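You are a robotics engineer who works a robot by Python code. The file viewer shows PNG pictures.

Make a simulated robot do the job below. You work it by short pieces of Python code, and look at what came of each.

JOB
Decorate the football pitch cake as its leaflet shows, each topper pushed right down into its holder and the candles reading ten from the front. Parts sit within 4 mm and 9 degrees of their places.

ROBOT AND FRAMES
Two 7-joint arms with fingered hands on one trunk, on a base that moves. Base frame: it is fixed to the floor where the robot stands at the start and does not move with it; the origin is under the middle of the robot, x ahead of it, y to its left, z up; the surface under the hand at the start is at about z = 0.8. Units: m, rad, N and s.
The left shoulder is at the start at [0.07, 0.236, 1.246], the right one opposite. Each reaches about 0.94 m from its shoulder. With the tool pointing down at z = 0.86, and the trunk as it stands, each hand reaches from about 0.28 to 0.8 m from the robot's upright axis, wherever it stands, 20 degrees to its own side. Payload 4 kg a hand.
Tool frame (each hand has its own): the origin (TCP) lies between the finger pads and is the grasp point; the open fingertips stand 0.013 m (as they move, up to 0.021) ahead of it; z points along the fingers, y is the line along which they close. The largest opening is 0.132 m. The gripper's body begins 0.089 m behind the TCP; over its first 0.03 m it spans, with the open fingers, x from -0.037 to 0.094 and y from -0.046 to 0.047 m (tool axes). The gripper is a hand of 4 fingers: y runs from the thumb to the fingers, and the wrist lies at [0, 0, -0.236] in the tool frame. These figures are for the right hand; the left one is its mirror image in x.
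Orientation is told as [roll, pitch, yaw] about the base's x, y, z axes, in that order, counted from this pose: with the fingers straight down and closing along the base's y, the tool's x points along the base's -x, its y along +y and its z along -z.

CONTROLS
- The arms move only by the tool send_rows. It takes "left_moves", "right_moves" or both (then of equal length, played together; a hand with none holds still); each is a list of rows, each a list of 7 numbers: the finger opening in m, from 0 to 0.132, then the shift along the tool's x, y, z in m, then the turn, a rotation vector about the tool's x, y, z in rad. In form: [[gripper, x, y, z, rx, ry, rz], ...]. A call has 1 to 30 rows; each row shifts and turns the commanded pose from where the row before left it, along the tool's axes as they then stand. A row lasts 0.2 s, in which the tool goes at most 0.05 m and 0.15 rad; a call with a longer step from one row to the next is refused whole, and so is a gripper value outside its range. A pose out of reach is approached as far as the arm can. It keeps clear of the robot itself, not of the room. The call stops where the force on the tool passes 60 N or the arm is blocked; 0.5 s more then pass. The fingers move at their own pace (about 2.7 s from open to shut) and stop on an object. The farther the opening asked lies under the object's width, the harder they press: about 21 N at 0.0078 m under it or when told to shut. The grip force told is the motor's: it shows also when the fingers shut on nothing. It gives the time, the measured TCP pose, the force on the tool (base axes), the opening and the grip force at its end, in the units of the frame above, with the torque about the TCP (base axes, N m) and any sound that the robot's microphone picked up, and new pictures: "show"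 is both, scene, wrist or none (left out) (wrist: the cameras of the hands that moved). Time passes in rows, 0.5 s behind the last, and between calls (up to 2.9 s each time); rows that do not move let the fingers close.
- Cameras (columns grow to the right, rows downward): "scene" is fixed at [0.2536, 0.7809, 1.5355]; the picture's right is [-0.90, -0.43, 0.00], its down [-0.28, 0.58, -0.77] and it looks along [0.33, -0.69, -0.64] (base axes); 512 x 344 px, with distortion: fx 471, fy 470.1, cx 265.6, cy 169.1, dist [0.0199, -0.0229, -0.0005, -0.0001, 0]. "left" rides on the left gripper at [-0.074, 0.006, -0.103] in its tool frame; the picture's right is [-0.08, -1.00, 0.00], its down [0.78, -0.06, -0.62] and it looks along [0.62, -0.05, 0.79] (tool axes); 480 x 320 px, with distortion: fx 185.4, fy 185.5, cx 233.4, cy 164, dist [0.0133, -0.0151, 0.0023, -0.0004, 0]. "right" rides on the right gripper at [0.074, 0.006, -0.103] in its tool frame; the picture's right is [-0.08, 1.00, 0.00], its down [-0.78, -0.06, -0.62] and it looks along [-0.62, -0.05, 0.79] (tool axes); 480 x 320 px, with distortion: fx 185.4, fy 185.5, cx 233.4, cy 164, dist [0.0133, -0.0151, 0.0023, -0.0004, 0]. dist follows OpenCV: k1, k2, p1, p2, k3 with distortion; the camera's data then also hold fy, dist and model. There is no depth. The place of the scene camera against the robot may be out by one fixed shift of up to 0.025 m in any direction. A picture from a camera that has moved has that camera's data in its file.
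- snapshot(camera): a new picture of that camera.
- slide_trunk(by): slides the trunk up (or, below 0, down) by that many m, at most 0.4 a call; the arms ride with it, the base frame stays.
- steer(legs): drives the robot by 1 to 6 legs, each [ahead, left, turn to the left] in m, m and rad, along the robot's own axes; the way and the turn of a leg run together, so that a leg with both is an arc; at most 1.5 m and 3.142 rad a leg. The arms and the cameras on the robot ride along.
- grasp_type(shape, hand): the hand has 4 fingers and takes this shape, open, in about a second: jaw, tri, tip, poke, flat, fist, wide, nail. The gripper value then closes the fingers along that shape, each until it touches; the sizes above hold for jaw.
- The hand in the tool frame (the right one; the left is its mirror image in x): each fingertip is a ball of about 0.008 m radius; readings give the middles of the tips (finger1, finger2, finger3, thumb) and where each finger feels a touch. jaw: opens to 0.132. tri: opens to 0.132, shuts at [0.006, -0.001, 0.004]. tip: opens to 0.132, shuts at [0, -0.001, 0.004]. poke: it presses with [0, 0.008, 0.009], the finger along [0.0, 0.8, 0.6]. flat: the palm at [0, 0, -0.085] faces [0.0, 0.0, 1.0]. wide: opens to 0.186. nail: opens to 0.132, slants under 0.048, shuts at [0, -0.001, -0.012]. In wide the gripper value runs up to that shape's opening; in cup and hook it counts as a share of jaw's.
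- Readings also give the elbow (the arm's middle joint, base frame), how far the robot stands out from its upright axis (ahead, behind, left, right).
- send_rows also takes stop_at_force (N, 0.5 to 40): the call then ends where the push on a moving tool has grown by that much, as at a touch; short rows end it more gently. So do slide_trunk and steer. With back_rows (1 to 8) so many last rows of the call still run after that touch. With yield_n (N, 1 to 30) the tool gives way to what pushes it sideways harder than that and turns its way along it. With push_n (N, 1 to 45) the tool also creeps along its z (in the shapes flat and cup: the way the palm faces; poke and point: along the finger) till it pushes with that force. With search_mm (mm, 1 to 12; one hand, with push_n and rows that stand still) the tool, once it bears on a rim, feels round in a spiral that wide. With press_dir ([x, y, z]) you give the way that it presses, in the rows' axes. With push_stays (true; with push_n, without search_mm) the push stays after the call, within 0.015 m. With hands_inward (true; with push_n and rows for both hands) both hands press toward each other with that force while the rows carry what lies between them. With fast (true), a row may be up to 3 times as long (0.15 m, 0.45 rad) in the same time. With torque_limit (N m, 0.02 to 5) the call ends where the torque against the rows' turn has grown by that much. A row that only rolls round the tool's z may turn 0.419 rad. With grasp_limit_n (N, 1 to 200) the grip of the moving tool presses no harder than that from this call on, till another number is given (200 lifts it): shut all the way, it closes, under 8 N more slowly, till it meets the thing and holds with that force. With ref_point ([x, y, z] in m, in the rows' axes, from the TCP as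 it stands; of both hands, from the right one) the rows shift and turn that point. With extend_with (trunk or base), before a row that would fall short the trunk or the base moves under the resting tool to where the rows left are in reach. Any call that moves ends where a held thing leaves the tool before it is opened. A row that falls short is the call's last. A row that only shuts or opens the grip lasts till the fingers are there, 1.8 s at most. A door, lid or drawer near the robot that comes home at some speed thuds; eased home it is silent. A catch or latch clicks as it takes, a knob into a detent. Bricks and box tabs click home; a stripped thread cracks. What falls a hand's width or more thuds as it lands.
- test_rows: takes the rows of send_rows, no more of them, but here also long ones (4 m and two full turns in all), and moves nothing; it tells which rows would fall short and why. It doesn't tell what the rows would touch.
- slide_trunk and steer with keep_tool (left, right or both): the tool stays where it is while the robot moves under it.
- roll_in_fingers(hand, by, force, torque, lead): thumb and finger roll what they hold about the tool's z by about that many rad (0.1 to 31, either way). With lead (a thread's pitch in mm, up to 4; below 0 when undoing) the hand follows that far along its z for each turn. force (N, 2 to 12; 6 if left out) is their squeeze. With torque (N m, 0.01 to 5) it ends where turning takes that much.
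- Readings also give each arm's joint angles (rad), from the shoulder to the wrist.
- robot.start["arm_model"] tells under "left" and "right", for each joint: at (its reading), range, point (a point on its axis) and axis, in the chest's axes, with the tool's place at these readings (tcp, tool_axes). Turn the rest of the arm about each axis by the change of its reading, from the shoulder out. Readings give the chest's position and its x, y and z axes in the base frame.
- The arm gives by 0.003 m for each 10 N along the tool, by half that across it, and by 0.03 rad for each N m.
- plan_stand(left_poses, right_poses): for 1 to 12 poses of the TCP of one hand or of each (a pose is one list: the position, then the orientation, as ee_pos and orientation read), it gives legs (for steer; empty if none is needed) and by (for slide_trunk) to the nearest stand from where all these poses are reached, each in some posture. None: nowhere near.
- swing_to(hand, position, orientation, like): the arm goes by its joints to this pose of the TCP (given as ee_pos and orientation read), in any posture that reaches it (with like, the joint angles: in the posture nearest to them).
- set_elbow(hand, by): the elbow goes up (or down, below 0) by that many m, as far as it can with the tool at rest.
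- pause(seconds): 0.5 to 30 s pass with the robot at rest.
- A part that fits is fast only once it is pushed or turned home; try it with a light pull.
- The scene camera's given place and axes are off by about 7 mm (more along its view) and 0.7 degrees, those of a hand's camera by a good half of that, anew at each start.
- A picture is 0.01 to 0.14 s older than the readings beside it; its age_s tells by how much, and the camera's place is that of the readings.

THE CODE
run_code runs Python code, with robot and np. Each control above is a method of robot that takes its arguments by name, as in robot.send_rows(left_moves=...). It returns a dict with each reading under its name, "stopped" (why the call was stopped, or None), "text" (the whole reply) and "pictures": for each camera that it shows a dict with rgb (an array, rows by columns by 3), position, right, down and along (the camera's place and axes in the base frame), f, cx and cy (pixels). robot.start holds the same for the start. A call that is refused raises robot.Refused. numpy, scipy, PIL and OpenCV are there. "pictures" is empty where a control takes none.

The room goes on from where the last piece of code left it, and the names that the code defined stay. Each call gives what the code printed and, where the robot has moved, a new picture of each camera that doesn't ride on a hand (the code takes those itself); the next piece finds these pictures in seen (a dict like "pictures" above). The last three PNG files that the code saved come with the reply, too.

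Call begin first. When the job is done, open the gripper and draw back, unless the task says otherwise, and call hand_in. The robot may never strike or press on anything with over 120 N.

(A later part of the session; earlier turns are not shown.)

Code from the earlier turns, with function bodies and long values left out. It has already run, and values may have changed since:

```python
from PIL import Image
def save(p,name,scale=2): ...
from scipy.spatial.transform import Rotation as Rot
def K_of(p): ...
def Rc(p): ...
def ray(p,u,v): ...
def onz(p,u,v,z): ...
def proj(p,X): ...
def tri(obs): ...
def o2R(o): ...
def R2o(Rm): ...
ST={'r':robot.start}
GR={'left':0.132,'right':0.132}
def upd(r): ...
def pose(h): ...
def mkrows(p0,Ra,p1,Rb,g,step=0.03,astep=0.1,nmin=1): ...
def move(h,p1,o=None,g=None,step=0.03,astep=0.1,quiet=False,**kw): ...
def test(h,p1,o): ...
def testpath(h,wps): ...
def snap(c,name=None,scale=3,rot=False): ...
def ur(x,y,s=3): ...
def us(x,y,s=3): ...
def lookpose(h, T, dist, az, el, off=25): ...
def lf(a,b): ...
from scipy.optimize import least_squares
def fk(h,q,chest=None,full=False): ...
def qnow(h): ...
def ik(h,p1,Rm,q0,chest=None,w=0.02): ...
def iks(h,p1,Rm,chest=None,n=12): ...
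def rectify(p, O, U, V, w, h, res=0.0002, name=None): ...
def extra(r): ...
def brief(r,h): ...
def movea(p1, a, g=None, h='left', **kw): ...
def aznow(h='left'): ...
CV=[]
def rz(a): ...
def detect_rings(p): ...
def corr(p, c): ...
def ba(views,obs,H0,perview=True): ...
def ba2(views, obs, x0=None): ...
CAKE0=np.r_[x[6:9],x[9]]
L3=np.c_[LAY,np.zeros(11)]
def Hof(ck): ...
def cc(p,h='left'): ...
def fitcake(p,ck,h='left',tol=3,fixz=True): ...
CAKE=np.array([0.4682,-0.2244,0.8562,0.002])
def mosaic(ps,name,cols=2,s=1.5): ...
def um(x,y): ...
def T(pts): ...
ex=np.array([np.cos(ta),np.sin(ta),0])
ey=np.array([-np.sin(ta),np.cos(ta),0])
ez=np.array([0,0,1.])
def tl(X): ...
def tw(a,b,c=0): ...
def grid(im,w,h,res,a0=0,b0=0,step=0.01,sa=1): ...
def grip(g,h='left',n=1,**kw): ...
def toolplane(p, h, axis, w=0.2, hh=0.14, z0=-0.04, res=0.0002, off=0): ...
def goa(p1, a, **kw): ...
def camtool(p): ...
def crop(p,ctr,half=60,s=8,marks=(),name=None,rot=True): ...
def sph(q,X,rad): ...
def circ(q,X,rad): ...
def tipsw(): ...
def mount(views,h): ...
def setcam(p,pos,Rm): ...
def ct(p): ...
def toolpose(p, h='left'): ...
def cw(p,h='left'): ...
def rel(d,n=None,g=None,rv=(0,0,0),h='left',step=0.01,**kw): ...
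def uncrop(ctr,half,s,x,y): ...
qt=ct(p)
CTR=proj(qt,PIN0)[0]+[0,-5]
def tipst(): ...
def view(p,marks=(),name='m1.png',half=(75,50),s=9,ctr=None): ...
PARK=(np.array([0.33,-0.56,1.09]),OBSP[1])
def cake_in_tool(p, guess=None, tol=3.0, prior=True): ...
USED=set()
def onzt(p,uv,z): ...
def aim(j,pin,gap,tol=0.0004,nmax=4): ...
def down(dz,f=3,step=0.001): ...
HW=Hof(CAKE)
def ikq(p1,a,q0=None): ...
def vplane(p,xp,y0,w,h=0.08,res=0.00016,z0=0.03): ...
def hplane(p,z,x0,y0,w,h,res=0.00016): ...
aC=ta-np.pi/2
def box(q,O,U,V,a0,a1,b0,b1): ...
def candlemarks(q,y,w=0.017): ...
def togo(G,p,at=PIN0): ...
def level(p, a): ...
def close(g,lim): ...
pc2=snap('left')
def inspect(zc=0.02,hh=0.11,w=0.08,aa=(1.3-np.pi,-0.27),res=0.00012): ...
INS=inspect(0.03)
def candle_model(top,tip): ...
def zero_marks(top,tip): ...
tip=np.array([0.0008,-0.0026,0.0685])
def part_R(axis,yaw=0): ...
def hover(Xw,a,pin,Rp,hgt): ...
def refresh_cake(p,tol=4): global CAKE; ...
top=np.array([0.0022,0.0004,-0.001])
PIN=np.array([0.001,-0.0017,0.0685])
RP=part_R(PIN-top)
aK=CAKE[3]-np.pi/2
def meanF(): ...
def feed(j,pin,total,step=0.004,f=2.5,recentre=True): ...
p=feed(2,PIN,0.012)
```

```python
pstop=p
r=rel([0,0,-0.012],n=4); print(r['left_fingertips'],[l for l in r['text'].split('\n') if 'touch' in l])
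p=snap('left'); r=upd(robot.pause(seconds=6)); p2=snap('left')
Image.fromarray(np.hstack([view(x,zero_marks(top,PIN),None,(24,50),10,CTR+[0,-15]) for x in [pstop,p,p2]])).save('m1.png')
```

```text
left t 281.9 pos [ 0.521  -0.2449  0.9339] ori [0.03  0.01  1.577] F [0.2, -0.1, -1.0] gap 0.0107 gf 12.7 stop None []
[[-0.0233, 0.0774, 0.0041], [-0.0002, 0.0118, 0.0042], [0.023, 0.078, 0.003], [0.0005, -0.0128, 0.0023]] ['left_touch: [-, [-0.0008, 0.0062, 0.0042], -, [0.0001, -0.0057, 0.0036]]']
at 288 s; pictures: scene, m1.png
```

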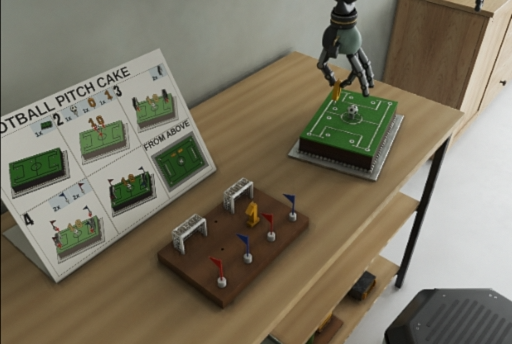

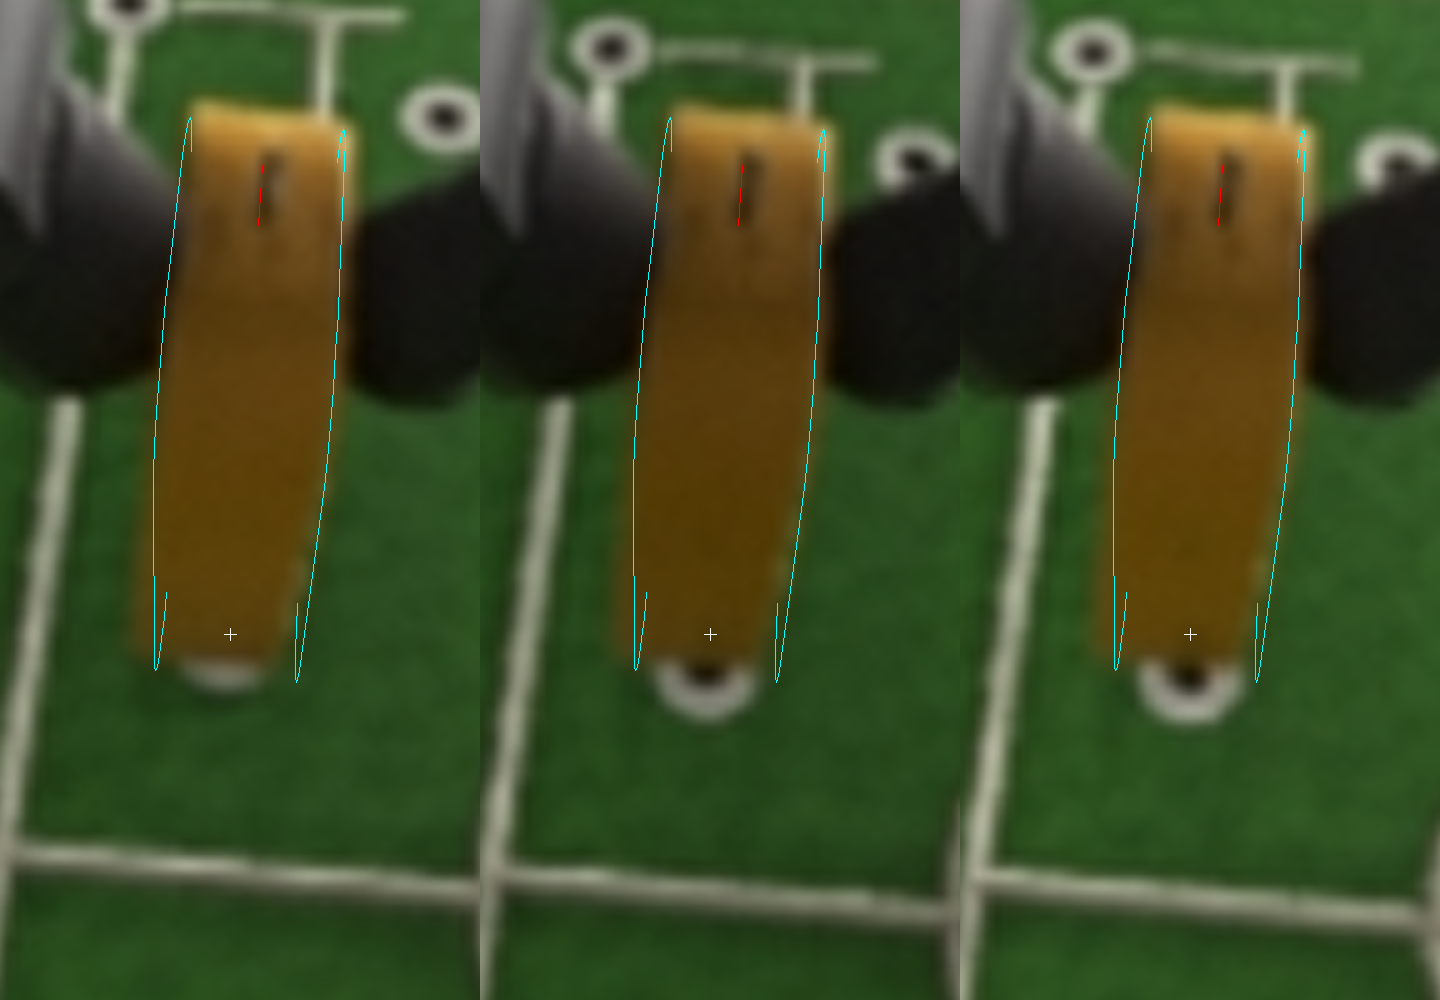

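```python
top=np.array([0.0025,0.0007,-0.001]); PIN=np.array([0.0016,-0.0047,0.0683]); RP=part_R(PIN-top)
r=hover(HW[2],aK,PIN,RP,0.025)
p,Ht=aim(2,PIN,0.02,nmax=2)
pa=p
p,Ht=aim(2,PIN,0.004)
Image.fromarray(np.hstack([view(x,zero_marks(top,PIN),None,(30,50),10,CTR+[0,-15]) for x in [pa,p]])).save('m1.png')
```

```text
left t 288.6 pos [ 0.5205 -0.2459  0.9496] ori [0.078 0.012 1.568] F [-0.5, 0.2, 0.4] gap 0.0116 gf 12.5 stop None []
holes [1, 2, 9] rms 0.01 dv [-0.6  0.5 -0.3  0.   0.1  0.2]
err mm [-1.4  -0.69  4.95]
left t 289.2 pos [ 0.5215 -0.2452  0.9453] ori [0.076 0.013 1.57 ] F [-0.3, 0.2, -0.2] gap 0.0115 gf 12.5 stop None []
holes [1, 2, 9] rms 0.02 dv [-0.7 -1.  -0.   0.4 -0.3  0.5]
err mm [-0.35 -0.66  0.89]
holes [1, 2, 9, 10] rms 0.04 dv [-0.6 -0.9  0.2 -1.9 -1.1  0.5]
err mm [-0.49 -1.88 17.21]
left t 290.5 pos [ 0.5212 -0.2463  0.926 ] ori [0.076 0.013 1.57 ] F [-0.5, -0.8, -1.2] gap 0.0115 gf 12.1 stop None []
holes [1, 6, 10] rms 0.03 dv [ 0.7 -0.3  0.4  0.3 -0.4  1.5]
err mm [-0.6  -0.14 -1.42]
left t 290.9 pos [ 0.5214 -0.246   0.9281] ori [0.076 0.013 1.567] F [-0.1, -0.1, -0.6] gap 0.0115 gf 12.1 stop None []
holes [1, 6, 10] rms 0.04 dv [-0.1 -0.3 -0.9 -0.4  0.4  3.2]
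err mm [-0.11  0.08 -1.28]
at 291 s; pictures: scene, m1.png
```

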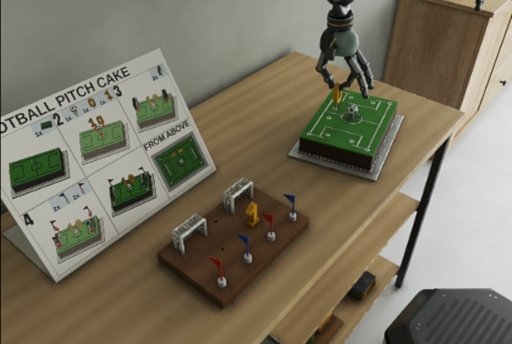

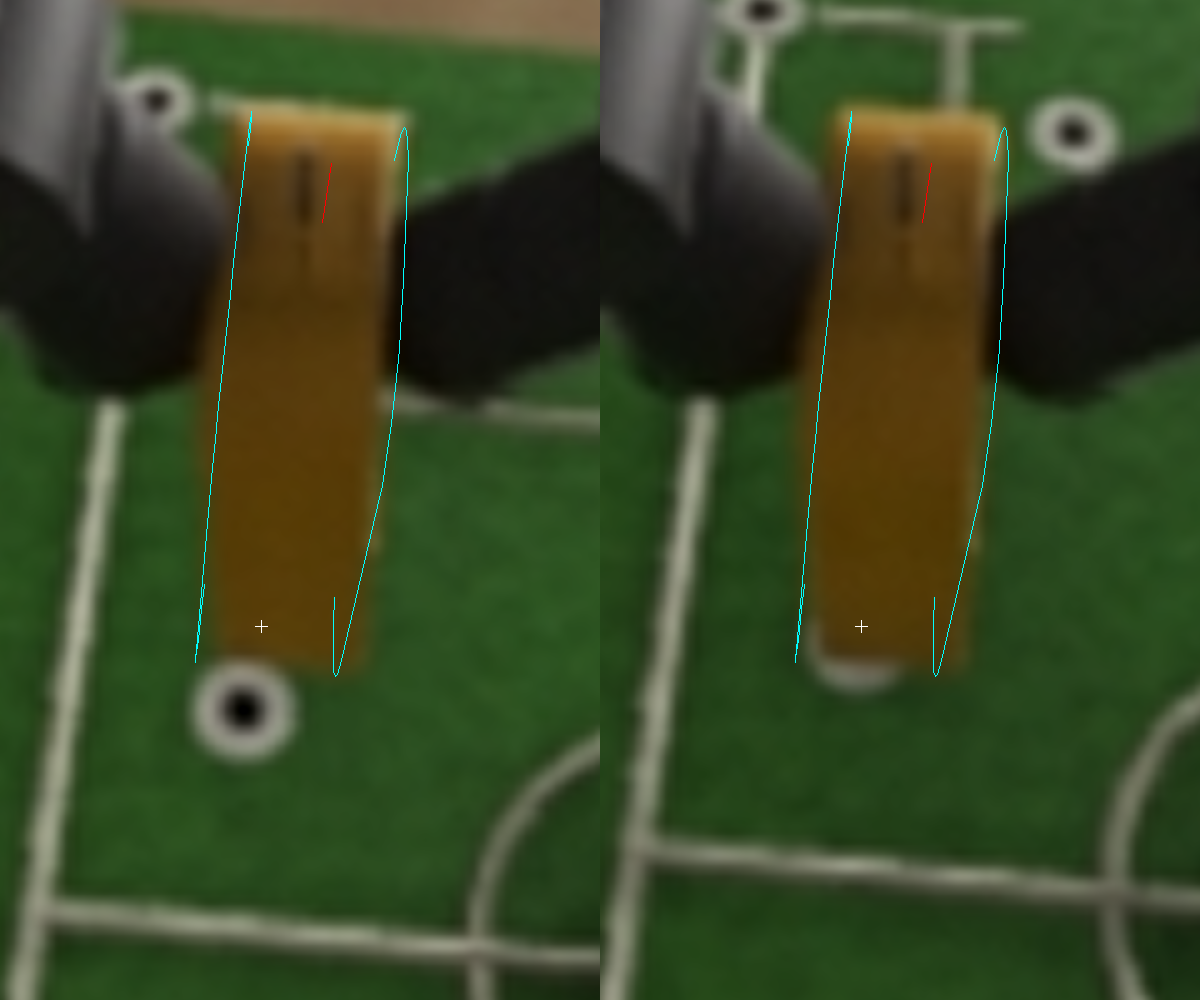

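```python
from scipy.spatial import ConvexHull
from scipy.ndimage import map_coordinates, gaussian_filter
def prof0():
    t=np.linspace(0,np.pi/2,6); rr=0.012; w=0.0165
    pr=[(w-rr+rr*np.sin(a),rr-rr*np.cos(a)) for a in t]+[(w-rr+rr*np.cos(a),0.052-rr+rr*np.sin(a)) for a in t]
    return pr+[(-a,b) for a,b in pr]
def solid(pr,th): return np.array([[a,s*th/2,b] for a,b in pr for s in (-1,1)])
def part_pts(M,v,Lp):
    # v: top xyz, tip x, tip y, yaw ; M in part axes (z down from the top); Lp top-to-pin-tip length
    top=v[:3]; dz=np.sqrt(Lp**2-(v[3]-v[0])**2-(v[4]-v[1])**2); tip=np.array([v[3],v[4],v[2]+dz]); Rp=part_R(tip-top,v[5])
    return top+M@Rp.T,tip,Rp
def fit_outline(p,M,v0,Lp,feat,sig,rng=4.0,fixth=None):
    f=gaussian_filter(feat(p['rgb'].astype(float)),0.5); v=np.array(v0,float)
    for it in range(4):
        uv=proj(qt,part_pts(M,v,Lp)[0]); hv=ConvexHull(uv).vertices; S_=[]
        for a,b in zip(hv,np.roll(hv,-1)):
            L_=np.linalg.norm(uv[b]-uv[a]); n=np.array([uv[b,1]-uv[a,1],uv[a,0]-uv[b,0]])/L_
            for s in np.arange(1.5,L_-1.0,1.5)/L_:
                c=uv[a]*(1-s)+uv[b]*s; ts=np.arange(-rng,rng+.01,0.1) if it<2 else np.arange(-2,2.01,0.1)
                pts=c+np.outer(ts,n); g=-np.gradient(map_coordinates(f,[pts[:,1],pts[:,0]],order=3,prefilter=False),0.1); i=g.argmax()
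                if g[i]>5 and 0<i<len(ts)-1: S_.append((a,b,s,n,pts[i]))
        A=np.array([s[0] for s in S_]);B=np.array([s[1] for s in S_]);W=np.array([s[2] for s in S_])[:,None];N=np.array([s[3] for s in S_]);E=np.array([s[4] for s in S_])
        def res(x):
            u=proj(qt,part_pts(M,x[:6],Lp)[0]); return np.r_[((((u[A]*(1-W)+u[B]*W)-E)*N).sum(1)+x[6])/0.4,(x[:6]-v0)/sig,x[6]/0.3]
        s=least_squares(res,np.r_[v,0],x_scale=np.r_[[0.001]*5,0.02,0.3],loss='soft_l1'); v=s.x[:6]
    return v,E,np.std(s.fun[:len(E)])*0.4,s.x[6]
fy=lambda im: im[...,0]-0.75*im[...,1]-0.5*im[...,2]
M0=solid(prof0(),0.013); LP0=0.0695
V0=np.array([0.0022,0.0004,-0.001,0.001,-0.0017,0]); SIG=np.array([0.001,0.003,0.0004,0.003,0.006,0.06])
def outline(M,v,Lp):
    X,tip,Rp=part_pts(M,v,Lp); uv=proj(qt,X); hv=ConvexHull(uv).vertices
    return [(uv[np.r_[hv,hv[0]]],'cyan'),(proj(qt,tip),'white'),(proj(qt,np.array([v[:3],v[:3]-Rp[:,2]*0.007])),'red')]
ims=[]
for x in [INS[1][2],pstop,p2,p]:
    v,E,e,b=fit_outline(x,M0,V0,LP0,fy,SIG); print(np.round(v*1000,2),len(E),round(e,2),round(b,2)); ims.append(view(x,outline(M0,v,LP0)+[(u,'lime') for u in E[::3]],None,(18,42),10,CTR+[0,-12]))
Image.fromarray(np.hstack(ims)).save('m1.png')
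```

```text
[ 2.84  0.7  -1.06  1.39 -2.59 12.18] 68 0.41 -0.06
[  4.29   0.85  -1.13   0.31  -5.41 -16.25] 66 0.41 -0.31
[ 3.75  0.73 -1.09  0.59 -5.03 -4.31] 67 0.5 -0.17
[ 3.39 -0.63 -1.16  1.42 -0.27  4.32] 67 0.41 -0.18
at 291 s; pictures: m1.png
```

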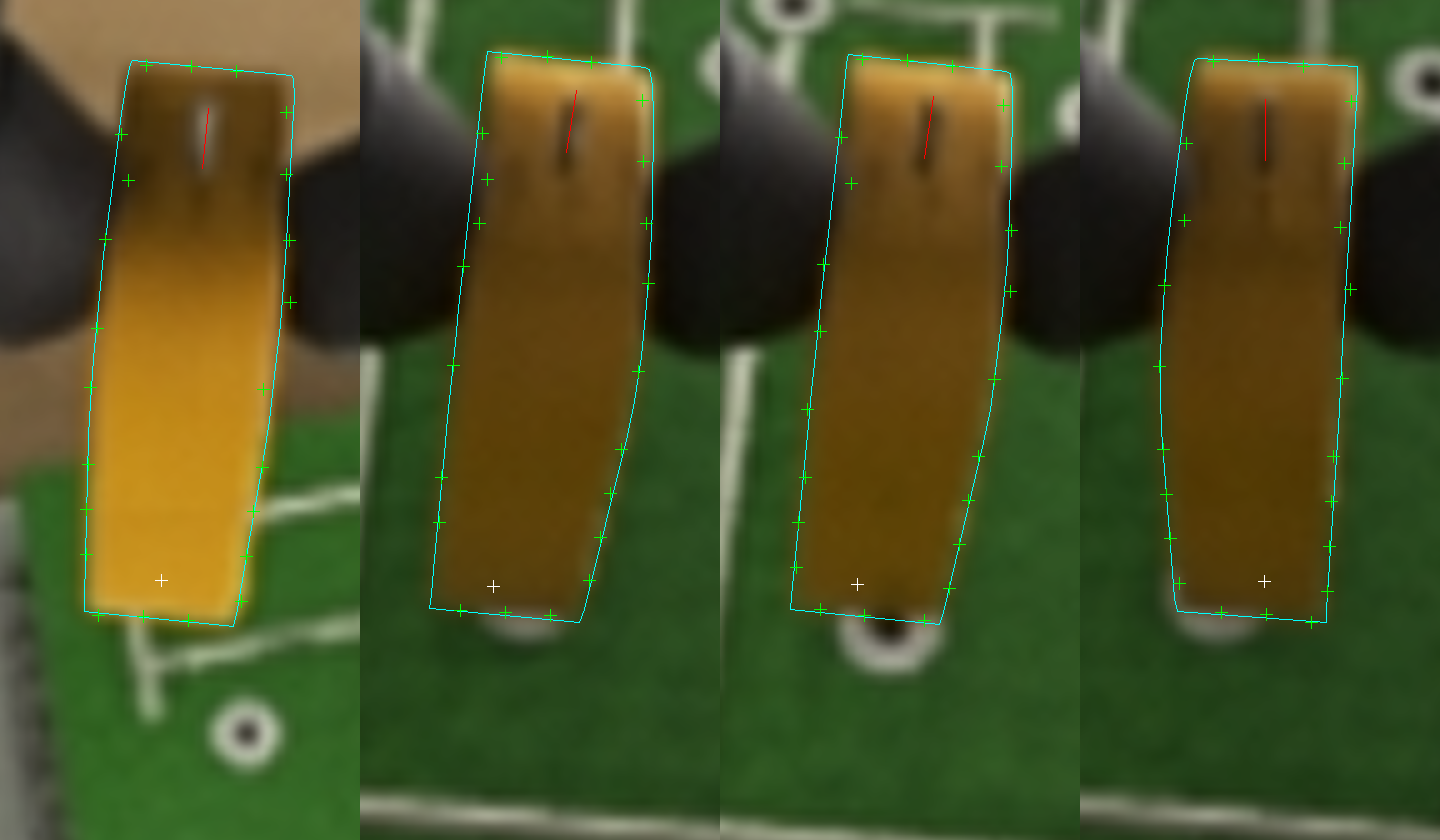

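```python
TR={}
def track0(p):
    v,E,e,b=fit_outline(p,M0,V0,LP0,fy,SIG); v[0]=V0[0]+0.3*(v[0]-V0[0]); X,tip,Rp=part_pts(M0,v,LP0); TR['v']=v; TR['marks']=outline(M0,v,LP0)
    return tip,Rp
def state(j,track,arel):
    p=snap('left'); o=cake_in_tool(p)
    if o is None: return p,None
    Ht,Rk=o; up=Rk[:,2]; tip,Rp=track(p)
    Rdes=Rk@o2R([0,0,arel+np.pi]); rv=Rot.from_matrix(Rdes@Rp.T).as_rotvec()
    tgt=Ht[j].mean(0) if np.ndim(j) else Ht[j]
    e=tgt-tip; hgt=-(e@up); lat=e+up*hgt
    print('  tip',np.round(tip*1000,1),'height %.1f lateral'%(hgt*1000),np.round(lat[:2]*1000,2),'rot err',np.round(rv,3))
    TR['hole']=tgt
    return p,(tip,up,hgt,lat,rv)
def servo(j,track,arel,gap,tol=0.0005,rtol=0.02,nmax=6):
    for it in range(nmax):
        p,s=state(j,track,arel)
        if s is None: print('cake lost'); return p,False
        tip,up,hgt,lat,rv=s; dz=hgt-gap
        if np.linalg.norm(lat)<tol and abs(dz)<0.0015 and np.abs(rv).max()<rtol: return p,True
        if it==nmax-1: break
        if np.abs(rv).max()<rtol*0.75: rv=rv*0
        d=lat-up*(dz if abs(dz)>0.001 else 0)
        d=d+tip-Rot.from_rotvec(rv).apply(tip)
        n=max(2,int(np.ceil(np.linalg.norm(d)/0.004)),int(np.ceil(np.linalg.norm(rv)/0.02)))
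        t,Rt=np.zeros(3),np.eye(3)
        rows=mkrows(t,Rt,d,Rot.from_rotvec(rv).as_matrix(),GR['left'],1,1,n)
        r=upd(robot.send_rows(left_moves=rows,stop_at_force=3))
        if r['stopped']: brief(r,'left'); return p,False
    return p,False
def feed(j,track,arel,total,step=0.004,f=2.5):
    done=0
    while True:
        p,s=state(j,track,arel)
        if s is None: print('cake lost'); return p
        tip,up,hgt,lat,rv=s
        if done>=total-1e-6: return p
        if np.linalg.norm(lat)>0.003: print('too far off'); return p
        dzz=step
        if hgt>0 and np.linalg.norm(lat)>0.001: dzz=0; done+=step/4
        d=-up*dzz+(lat*0.8 if np.linalg.norm(lat)>0.0005 else 0)
        r=upd(robot.send_rows(left_moves=[[GR['left']]+[float(v) for v in d/4]+[0,0,0]]*4,stop_at_force=f)); done+=dzz
        F=meanF(); print('  z',ST['r']['left_ee_pos'][2],'F',F,'gap',r['left_finger_gap'],'STOP' if r['stopped'] else '',[x for x in extra(r) if not x.startswith('stopped in row')])
        if r['stopped'] or F[2]>1.5: total=0
_cit=cake_in_tool
def cake_in_tool(p,**kw):
    import io,contextlib
    b=io.StringIO()
    with contextlib.redirect_stdout(b): o=_cit(p,**kw)
    print(b.getvalue().split(' dv')[0],end=''); return o
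r=rel([0,0,-0.008],n=3)
p,ok=servo(2,track0,-np.pi/2,0.01); print(ok)
p,ok=servo(2,track0,-np.pi/2,0.004); print(ok)
if ok: p=feed(2,track0,-np.pi/2,0.012)
view(p,TR['marks']+[(circ(qt,TR['hole'],0.0055),'magenta')],'m1.png',(60,50),9,CTR+[0,-20]);
```

```text
left t 291.8 pos [ 0.5224 -0.2443  0.9366] ori [0.076 0.013 1.567] F [0.0, -0.1, -0.2] gap 0.011 gf 12.5 stop None []
holes [1, 10] rms 0.01  tip [ 1.  -1.1 68.4] height 11.9 lateral [ 0.67 -2.88] rot err [0.067 0.01  0.006]
holes [1, 10] rms 0.01  tip [ 0.6 -1.5 68.3] height 9.2 lateral [ 0.79 -0.51] rot err [-0.002  0.004  0.01 ]
holes [1, 10] rms 0.00  tip [ 1.5 -1.7 68.4] height 9.8 lateral [-0.68  0.8 ] rot err [-0.006 -0.013  0.009]
holes [1, 10] rms 0.00  tip [ 1.1 -1.5 68.4] height 9.6 lateral [-0.1   0.03] rot err [-0.002 -0.005  0.007]
True
holes [1, 10] rms 0.00  tip [ 1.3 -1.3 68.4] height 9.5 lateral [-0.32 -0.21] rot err [ 0.002 -0.008  0.007]
holes [1, 10] rms 0.00  tip [ 1.  -1.4 68.4] height 4.2 lateral [0.24 0.34] rot err [-0.001 -0.003  0.008]
True
holes [1, 6, 10] rms 0.03  tip [ 0.7 -1.5 68.3] height 4.0 lateral [0.49 0.42] rot err [-0.004  0.001  0.007]
  z 0.9249 F [ 0.07 -0.28 -0.36] gap 0.0109  []
holes [1, 6, 10] rms 0.06  tip [ 1.3 -1.3 68.4] height 0.3 lateral [-0.45 -0.18] rot err [-0.001 -0.007  0.005]
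  z 0.9203 F [ 0.06 -0.21 -0.09] gap 0.0101  []
holes [1, 6, 10] rms 0.02  tip [ 1.3 -2.7 68.3] height -3.8 lateral [-0.7   0.71] rot err [-0.031 -0.009  0.001]
  z 0.9178 F [ 0.13 -0.63 -0.01] gap 0.0101  []
holes [1, 6, 10] rms 0.01  tip [ 1.  -3.  68.3] height -7.5 lateral [0.5  1.28] rot err [-0.037 -0.003  0.001]
at 300 s; pictures: scene, m1.png
```

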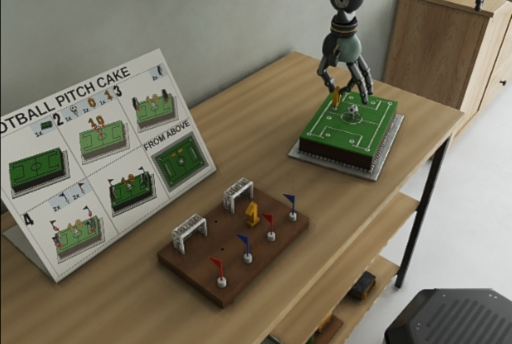

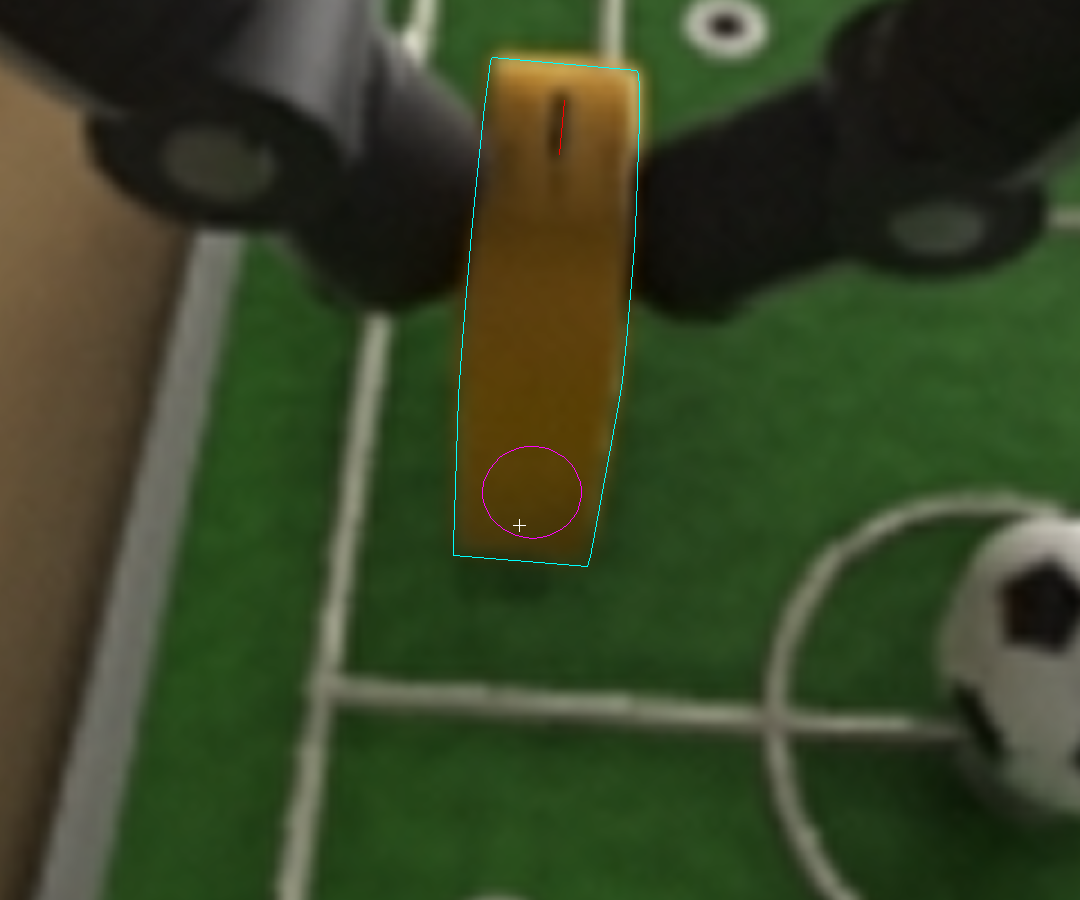

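```python
def seat(j,track,arel,topfn,maxd=0.016,f=3.0):
    done=0
    while True:
        p,s=state(j,track,arel)
        if s is None: print('cake lost'); return p
        tip,up,hgt,lat,rv=s; e=TR['hole']-topfn(); lat=e-up*(e@up); print('    top off',np.round(lat[:2]*1000,2))
        if done>=maxd-1e-6: return p
        lat=np.clip(lat,-0.0012,0.0012)
        d=-up*0.003+(lat*0.7 if np.linalg.norm(lat)>0.0005 else 0)
        r=upd(robot.send_rows(left_moves=[[GR['left']]+[float(v) for v in d/3]+[0,0,0]]*3,stop_at_force=f)); done+=0.003
        F=meanF(); print('  z',ST['r']['left_ee_pos'][2],'F',F,'gap',r['left_finger_gap'],'STOP' if r['stopped'] else '',[x for x in extra(r) if not x.startswith('stopped in row')])
        if r['stopped'] or F[2]>2: maxd=0
p=seat(2,track0,-np.pi/2,lambda:TR['v'][:3])
view(p,TR['marks']+[(circ(qt,TR['hole'],0.0055),'magenta')],'m1.png',(60,50),9,CTR+[0,-20]);
```

```text
holes [1, 6, 10] rms 0.02  tip [ 1.2 -2.6 68.3] height -7.6 lateral [0.27 0.89] rot err [-0.03  -0.007 -0.004]
    top off [ 0.75 -1.21]
  z 0.9143 F [ 0.23  0.1  -0.03] gap 0.0101  []
holes [1, 6, 10] rms 0.06  tip [ 1.6 -2.4 68.3] height -10.9 lateral [-0.32  1.08] rot err [-0.029 -0.012 -0.008]
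    top off [ 0.55 -0.92]
  z 0.9111 F [-0.47  0.59  0.05] gap 0.0101  []
holes [1, 6, 10] rms 0.03  tip [ 1.  -1.9 68.3] height -14.2 lateral [-0.82  1.34] rot err [-0.018 -0.004  0.005]
    top off [-0.53  0.08]
  z 0.9077 F [0.06 0.1  0.18] gap 0.0101  []
holes [1, 6, 10] rms 0.02  tip [ 0.6 -1.8 68.3] height -17.6 lateral [-0.37  1.29] rot err [-0.016  0.003 -0.001]
    top off [-0.6   0.15]
  z 0.9062 F [-0.28  0.24  1.16] gap 0.0102 STOP []
holes [1, 6, 10] rms 0.01  tip [ 0.2 -1.6 68.3] height -18.6 lateral [0.42 1.29] rot err [-0.016  0.01   0.004]
    top off [-0.32  0.22]
at 307 s; pictures: scene, m1.png
```

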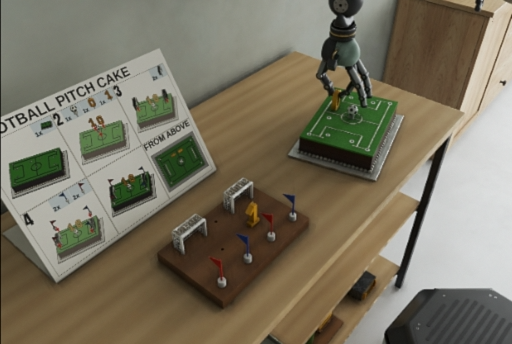

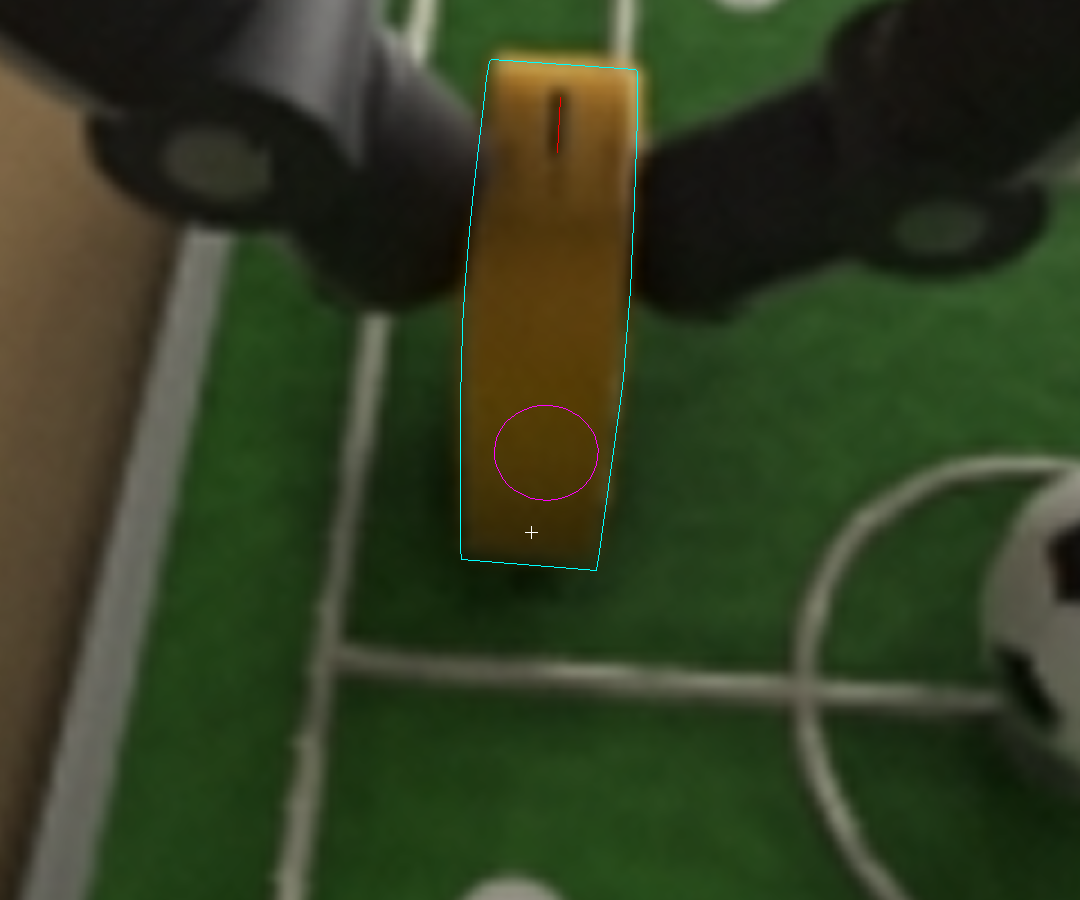

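```python
def press(n=5,rows=10):
    z0=ST['r']['left_ee_pos'][2]
    r=upd(robot.send_rows(left_moves=[[GR['left'],0,0,0,0,0,0]]*rows,push_n=n)); print('press: dz %.1f'%((r['left_ee_pos'][2]-z0)*1000),r.get('left_mean force'),r['left_finger_gap'],extra(r))
def ease():
    for i in range(4):
        upd(robot.send_rows(left_moves=[[GR['left'],0,0,-0.0004,0,0,0]]*2)); F=meanF(); print('ease',F)
        if F[2]<2.5: break
press(5); p,s=state(2,track0,-np.pi/2); ease()
r=grip(0.026,n=3); brief(r,'left')
p,s=state(2,track0,-np.pi/2)
r=rel([0,0,-0.05],step=0.01)
USED.add(2)
p=snap('left','left.png',3,True)
```

```text
press: dz -1.1 [-0.22, -0.05, 4.12] 0.0103 []
holes [1, 6, 10] rms 0.05  tip [ 0.2 -1.3 68.3] height -19.0 lateral [0.38 1.24] rot err [-0.012  0.01   0.003]
ease [-0.02  0.09  3.78]
ease [-0.14 -0.16  2.54]
ease [-0.1   0.47  0.9 ]
left t 313.8 pos [ 0.5219 -0.2438  0.9052] ori [0.014 0.026 1.569] F [0.2, 0.4, -0.2] gap 0.027 gf 0.0 stop None []
holes [1, 6, 10] rms 0.04  tip [ 1.4 -1.9 68.3] height -19.4 lateral [0.28 1.46] rot err [-0.008 -0.006  0.046]
left t 315.3 pos [ 0.5223 -0.2434  0.9553] ori [0.014 0.026 1.569] F [0.0, -0.8, 0.4] gap 0.027 gf 0.1 stop None []
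at 315 s; pictures: scene, left.png
```

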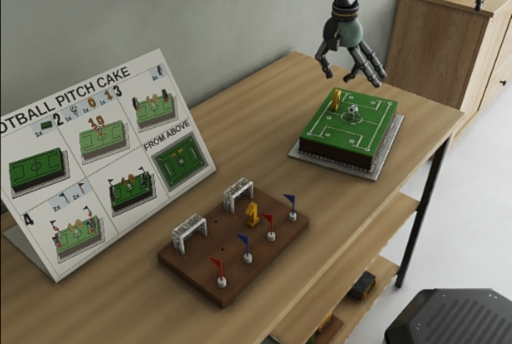

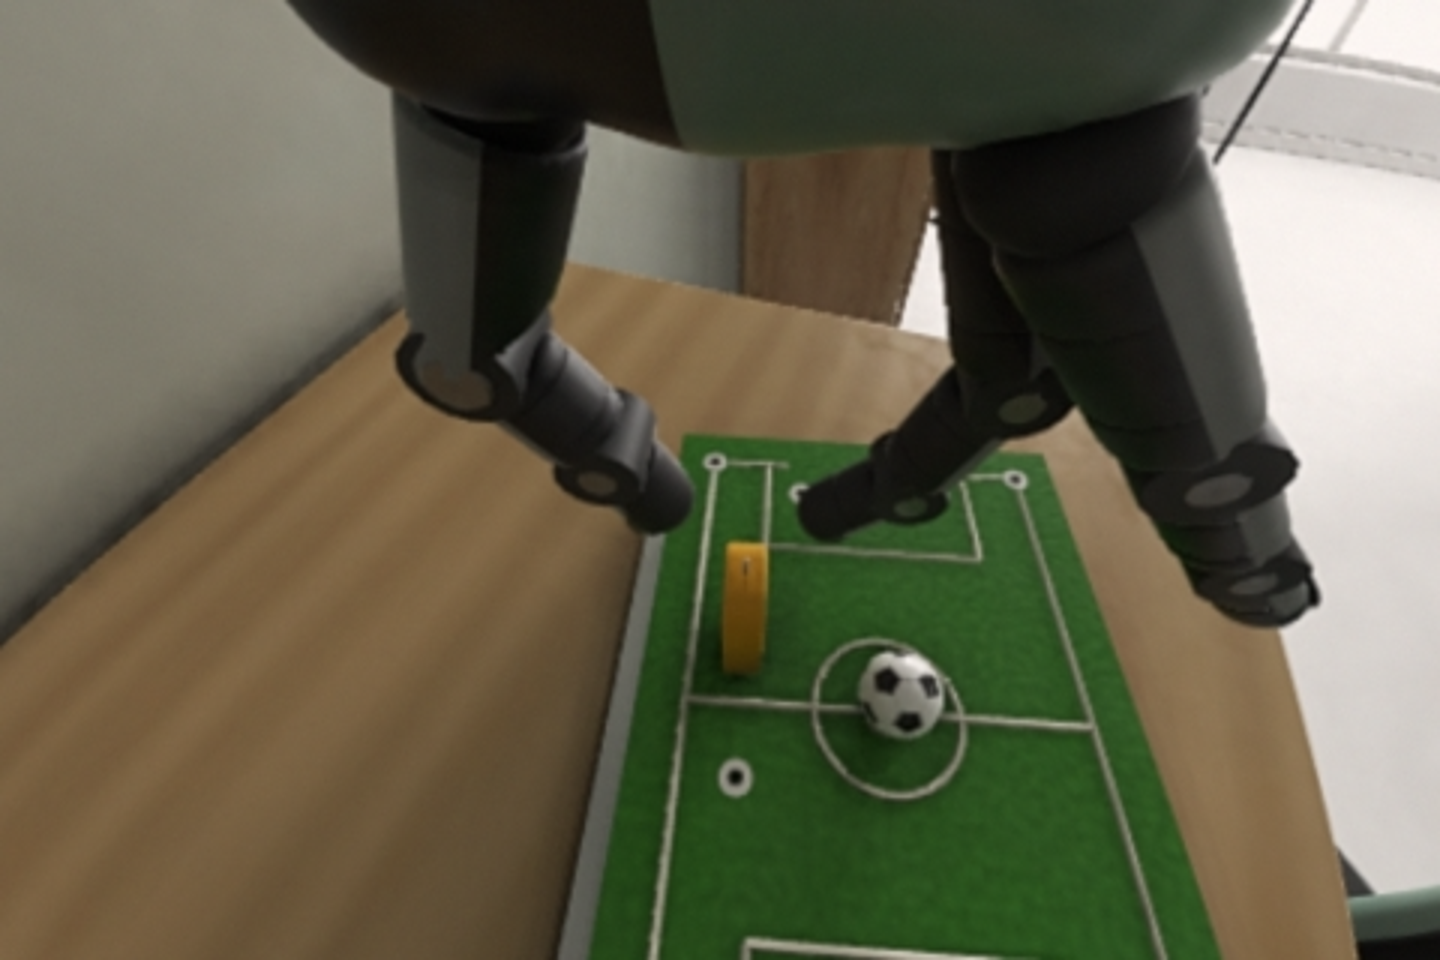

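```python
def line_pts(g):
    X0,Y0,bx,by,cr,hz=g; Pt=[];Tn=[]
    def seg(a,b,m=0.008):
        a=np.array(a);b=np.array(b);L_=np.linalg.norm(b-a);d=(b-a)/L_
        return a,d,L_
    segs=[((s*X0,-0.103),(s*X0,0.103),40) for s in(-1,1)]+[((-0.066,0),(-0.031,0),8),((0.031,0),(0.066,0),8)]
    for s in(-1,1):
        segs+=[((-0.04,s*by),(0.04,s*by),18)]
        for t in(-1,1): segs+=[((t*bx,s*0.072),(t*bx,s*0.106),8),((t*0.05,s*Y0),(t*0.064,s*Y0),4)]
    for a,b,n in segs:
        a=np.array(a);b=np.array(b)
        for u in np.linspace(0,1,n): Pt.append(np.r_[a+(b-a)*u,hz]); Tn.append(np.r_[(b-a)/np.linalg.norm(b-a),0])
    for t in np.radians(np.r_[15:166:10,195:346:10]): Pt.append([cr*np.cos(t),cr*np.sin(t),hz]); Tn.append([-np.sin(t),np.cos(t),0])
    return np.array(Pt),np.array(Tn)
def find_lines(p,q,X,Tn,rng=2.5):
    im=p['rgb'].astype(float); lum=im[...,0]*0.3+im[...,1]*0.59+im[...,2]*0.11
    c=(X-q['position'])@Rc(q); uv=proj(q,X); t=proj(q,X+Tn*0.001)-uv; t/=np.linalg.norm(t,axis=1)[:,None]; n=np.c_[-t[:,1],t[:,0]]
    ts=np.arange(-7,7.01,0.25); out=[]
    for i in range(len(X)):
        if c[i,2]<0.03 or not(9<uv[i,0]<470 and 9<uv[i,1]<310): continue
        pr=0
        for k in(-1,0,1):
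            s=uv[i]+np.outer(ts,n[i])+k*t[i]; pr=pr+map_coordinates(lum,[s[:,1],s[:,0]],order=1)/3
        m=np.abs(ts)<=rng; j=np.where(m)[0][pr[m].argmax()]; w=np.abs(ts-ts[j])<=2.5
        e=np.round(uv[i]+np.outer(ts[j]+np.array([-4,4]),n[i])).astype(int); col=im[e[:,1],e[:,0]]
        if not np.all((col[:,1]>1.3*col[:,0])&(col[:,1]>1.6*col[:,2])): continue
        bg=np.interp([ts[j]-4,ts[j]+4],ts,pr)
        if pr[j]-bg.max()<25 or abs(bg[0]-bg[1])>0.25*(pr[j]-bg.max()): continue
        ww=np.clip(pr-(bg.mean()+0.35*(pr[j]-bg.mean())),0,None)*w
        out.append((i,uv[i]+n[i]*(ww*ts).sum()/ww.sum(),n[i]))
    return np.array([o[0] for o in out],int),np.array([o[1] for o in out]).reshape(-1,2),np.array([o[2] for o in out]).reshape(-1,2)
G=np.array([0.072,0.112,0.046,0.066,0.026,0.0005]); U_=set(USED); USED.clear(); dat=[]
for k,pv in enumerate(CV):
    if k in(19,): continue
    o=cake_in_tool(pv,guess=CAKE0 if k<19 else CAKE)
    dat.append((pv,o[0][0],o[1]))
USED.update(U_)
for it in range(2):
    Pt,Tn=line_pts(G); ob=[(o,Rk,)+find_lines(pv,qt,o+Pt@Rk.T,Tn@Rk.T) for pv,o,Rk in dat]
    def f(g):
        Pt,_=line_pts(g); return np.concatenate([((proj(qt,o+Pt[I]@Rk.T)-E)*N).sum(1) for o,Rk,I,E,N in ob if len(I)])
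    s=least_squares(f,G,x_scale=0.001,loss='soft_l1',f_scale=0.3); G=s.x; print('\n',G,np.std(s.fun),len(s.fun))
LPT,LTN=line_pts(G)
def cake_in_tool(p,guess=None,tol=3.0):
    t,Rt=toolpose(p); ck=CAKE if guess is None else guess
    R_=Rt.T@rz(ck[3]); o_=Rt.T@(ck[:3]-t); d=detect_rings(p)
    def Rv(v): return Rot.from_rotvec(v[3:]).as_matrix()@R_
    def W(v,X): return o_+v[:3]+X@Rv(v).T
    v=np.zeros(6)
    for it in range(3):
        uv=proj(qt,W(v,L3)); o=[]
        for j in range(11):
            if len(d)==0 or j in USED: continue
            e=np.linalg.norm(d-uv[j],axis=1); i=e.argmin()
            if e[i]<(tol if it==0 else 0.8): o.append((j,d[i]))
        J=[j for j,_ in o];U=np.array([u for _,u in o]).reshape(-1,2)
        I,E,N=find_lines(p,qt,W(v,LPT),LTN@Rv(v).T,2.5 if it==0 else 1.5)
        if len(I)+5*len(J)<15: print('few landmarks',len(I),J); return None
        def f(v): return np.r_[((proj(qt,W(v,L3[J]))-U)/0.12).ravel() if J else [],((proj(qt,W(v,LPT[I]))-E)*N).sum(1)/0.3 if len(I) else [],v[:2]/0.003,v[2]/0.0012,v[3:5]/0.003,v[5]/0.006]
        s=least_squares(f,v,x_scale=0.001,loss='soft_l1',f_scale=1.5); v=s.x
    print('holes',J,'lines',len(I),'rms %.2f'%(np.std(s.fun[2*len(J):-6])*0.3),'dv',np.round(v[:3]*1000,1),end='')
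    return W(v,L3),Rv(v)
for x in [p,pstop,p2,pa]:
    a=cake_in_tool(x); b=_cit(x); print((a[0][1]-b[0][1])*1000)
```

```text
holes [0, 1, 2, 3, 4, 5, 6, 7, 8, 9, 10] rms 0.08holes [0, 1, 2, 3, 4, 5, 6, 7, 8, 9] rms 0.08holes [0, 1, 2, 3, 4, 5, 6, 7, 8, 10] rms 0.09holes [0, 1, 2, 3, 4, 5, 6, 7, 8, 10] rms 0.08holes [0, 1, 2, 3, 4, 5, 6, 7, 8] rms 0.08holes [0, 1, 2, 3, 4, 5, 6, 8, 10] rms 0.06holes [0, 1, 2, 3, 4, 5, 6, 7, 8, 9, 10] rms 0.08holes [0, 1, 2, 3, 4, 5, 6, 7, 9, 10] rms 0.05holes [0, 1, 2, 3, 4, 5, 6, 8, 9, 10] rms 0.09holes [0, 1, 2, 3, 4, 5, 6, 7, 9] rms 0.06holes [0, 1, 2, 3, 4, 5, 6, 8, 9, 10] rms 0.04holes [0, 1, 2, 3, 4, 7] rms 0.05holes [0, 1, 2, 3, 4, 5, 6, 7, 8, 9, 10] rms 0.10holes [0, 1, 2, 3, 4, 5, 6, 7, 8, 9] rms 0.07holes [0, 1, 2, 3, 4, 5, 7, 8, 9] rms 0.08holes [0, 1, 2, 3, 4, 7, 8, 9] rms 0.08holes [0, 1, 2, 3, 5, 6, 7, 9, 10] rms 0.08holes [0, 1, 2, 3, 4, 5, 6, 7, 8, 10] rms 0.08holes [0, 1, 2, 3, 4, 5, 6, 7, 8, 10] rms 0.06holes [0, 1, 2, 3, 4, 6, 8] rms 0.04holes [0, 1, 2, 4, 7, 8, 10] rms 0.09holes [1, 3, 4, 5, 7, 8, 9] rms 0.06holes [0, 1, 2, 5, 6, 10] rms 0.04holes [0, 1, 2, 3, 4, 5, 6, 7, 8, 9] rms 0.09
 [0.072  0.1119 0.0461 0.0659 0.0259 0.0003] 0.3233802593516413 4257

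 [0.072  0.1119 0.0461 0.0659 0.0259 0.0003] 0.32373158038199296 4258
holes [1, 9, 10] lines 128 rms 0.18 dv [-0.1 -0.  -1.1]holes [1, 9, 10] rms 0.01 dv [-0.5 -0.3 -1.3 -0.1  1.  -0.6]
[0.389  0.3107 0.2413]
holes [1, 6, 10] lines 91 rms 0.15 dv [ 0.1 -0.8 -0.5]holes [1, 6, 10] rms 0.04 dv [-0.3 -1.  -0.6 -0.3  0.5  1.2]
[0.4211 0.282  0.1957]
holes [1, 10] lines 94 rms 0.15 dv [-0.2 -0.3 -0.2]holes [1, 10] rms 0.00 dv [-0.6 -0.6 -0.   0.   0.   0. ]
[ 0.39    0.2886 -0.0183]
holes [1, 9] lines 112 rms 0.14 dv [-0.2 -0.7  0.5]holes [1, 9] rms 0.00 dv [-0.7 -0.9  0.1  0.  -0.1  0.6]
[0.4746 0.2662 0.4142]
at 315 s; pictures: none, as the robot has not moved
```

```python
Pt,Tn=line_pts(G)
def f(g): return np.concatenate([((proj(qt,o+line_pts(g[:6])[0][I]@Rk.T)+g[6:]-E)*N).sum(1) for o,Rk,I,E,N in ob if len(I)])
s=least_squares(f,np.r_[G,0,0],x_scale=np.r_[[0.001]*6,1,1],loss='soft_l1',f_scale=0.3); print(s.x,np.std(s.fun))
G=s.x[:6]; DUV=s.x[6:]; LPT,LTN=line_pts(G)
_dr=detect_rings
def detect_rings(p):
    d=_dr(p); return d+DUV if len(d) else d
r=rel([0,0,-0.05],step=0.02)
G1=tw(0.0556,-0.0466,0.0435)
r=goa([0.52,0.0,1.0],aC); r=goa(G1+[0,0,0.1],aC); r=grip(0.024,n=2); r=goa(G1+[0,0,0.045],aC); brief(r,'left')
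p=snap('left'); q=cw(p)
def onemarks(q):
    return [(box(q,tw(0.0556,-0.045,0.051),ex,ey,-0.0065,0.0065,-0.005,0.005),'cyan'),(box(q,tw(0.0556,-0.032,0.0),ex,ez,-0.0065,0.0065,0.0,0.008),'cyan'),(proj(q,np.array([tw(0.0556,-0.045,0.051),tw(0.0556,-0.045,0.059)])),'red'),
      (proj(q,np.array([tw(0,-0.035,0.012),tw(0,-0.035,0.067),tw(0.028,-0.035,0.054)])),'white')]
view(p,onemarks(q)+[(sph(qt,x,0.008),'yellow') for x in tipst()],half=(90,60),s=8,ctr=CTR+[0,-10]);
```

```text
[ 0.072   0.1119  0.0461  0.0659  0.0259  0.0006 -0.2006 -0.1388] 0.3046888793068849
left t 316.3 pos [ 0.5219 -0.2428  1.0047] ori [0.014 0.026 1.569] F [-0.3, -0.1, -0.3] gap 0.027 gf 0.0 stop None []
left t 323.0 pos [0.5457 0.1833 0.9108] ori [ 0.001 -0.001  1.326] F [0.4, -0.3, -0.3] gap 0.0243 gf 0.1 stop None []
at 323 s; pictures: scene, m1.png
```

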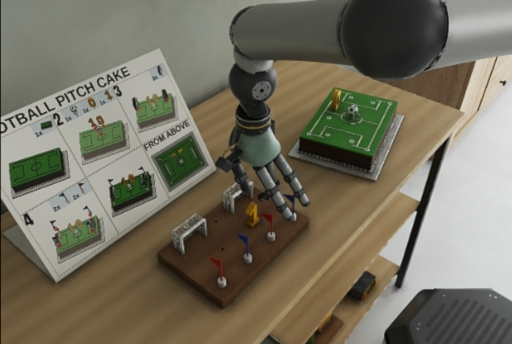

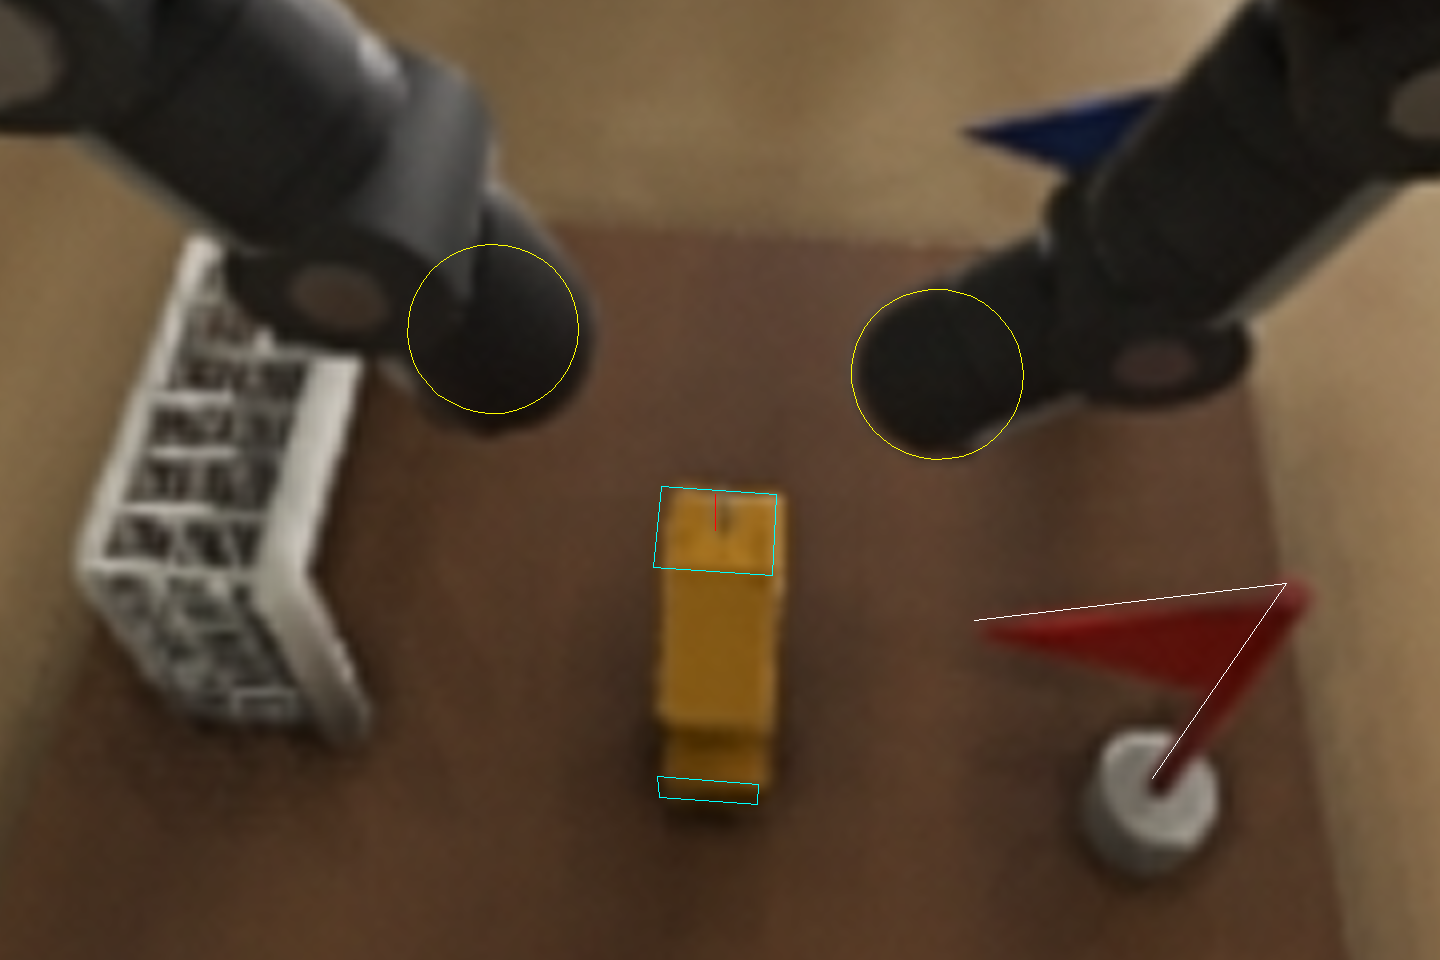

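```python
e=togo(G1,p)+[-0.0006,0.0009,0]; print(e)
r=rel([e[0],e[1],0.01])
r=rel([0,0,e[2]-0.01],step=0.004,stop_at_force=2.5)
p=snap('left'); q=cw(p); print(togo(G1,p))
view(p,onemarks(q)+[(sph(qt,x,0.008),'yellow') for x in tipst()],half=(90,60),s=8,ctr=CTR+[0,-10]);
```

```text
[-0.0009  0.0008  0.0393]
left t 323.7 pos [0.5459 0.1835 0.9024] ori [-0.001 -0.001  1.326] F [-0.3, -0.9, 0.2] gap 0.0243 gf 0.1 stop None []
left t 325.7 pos [0.5458 0.1814 0.8723] ori [-0.001 -0.001  1.326] F [1.5, 0.2, 0.4] gap 0.0243 gf 0.1 stop None []
[-0.0015  0.0003 -0.0002]
at 326 s; pictures: scene, m1.png
```

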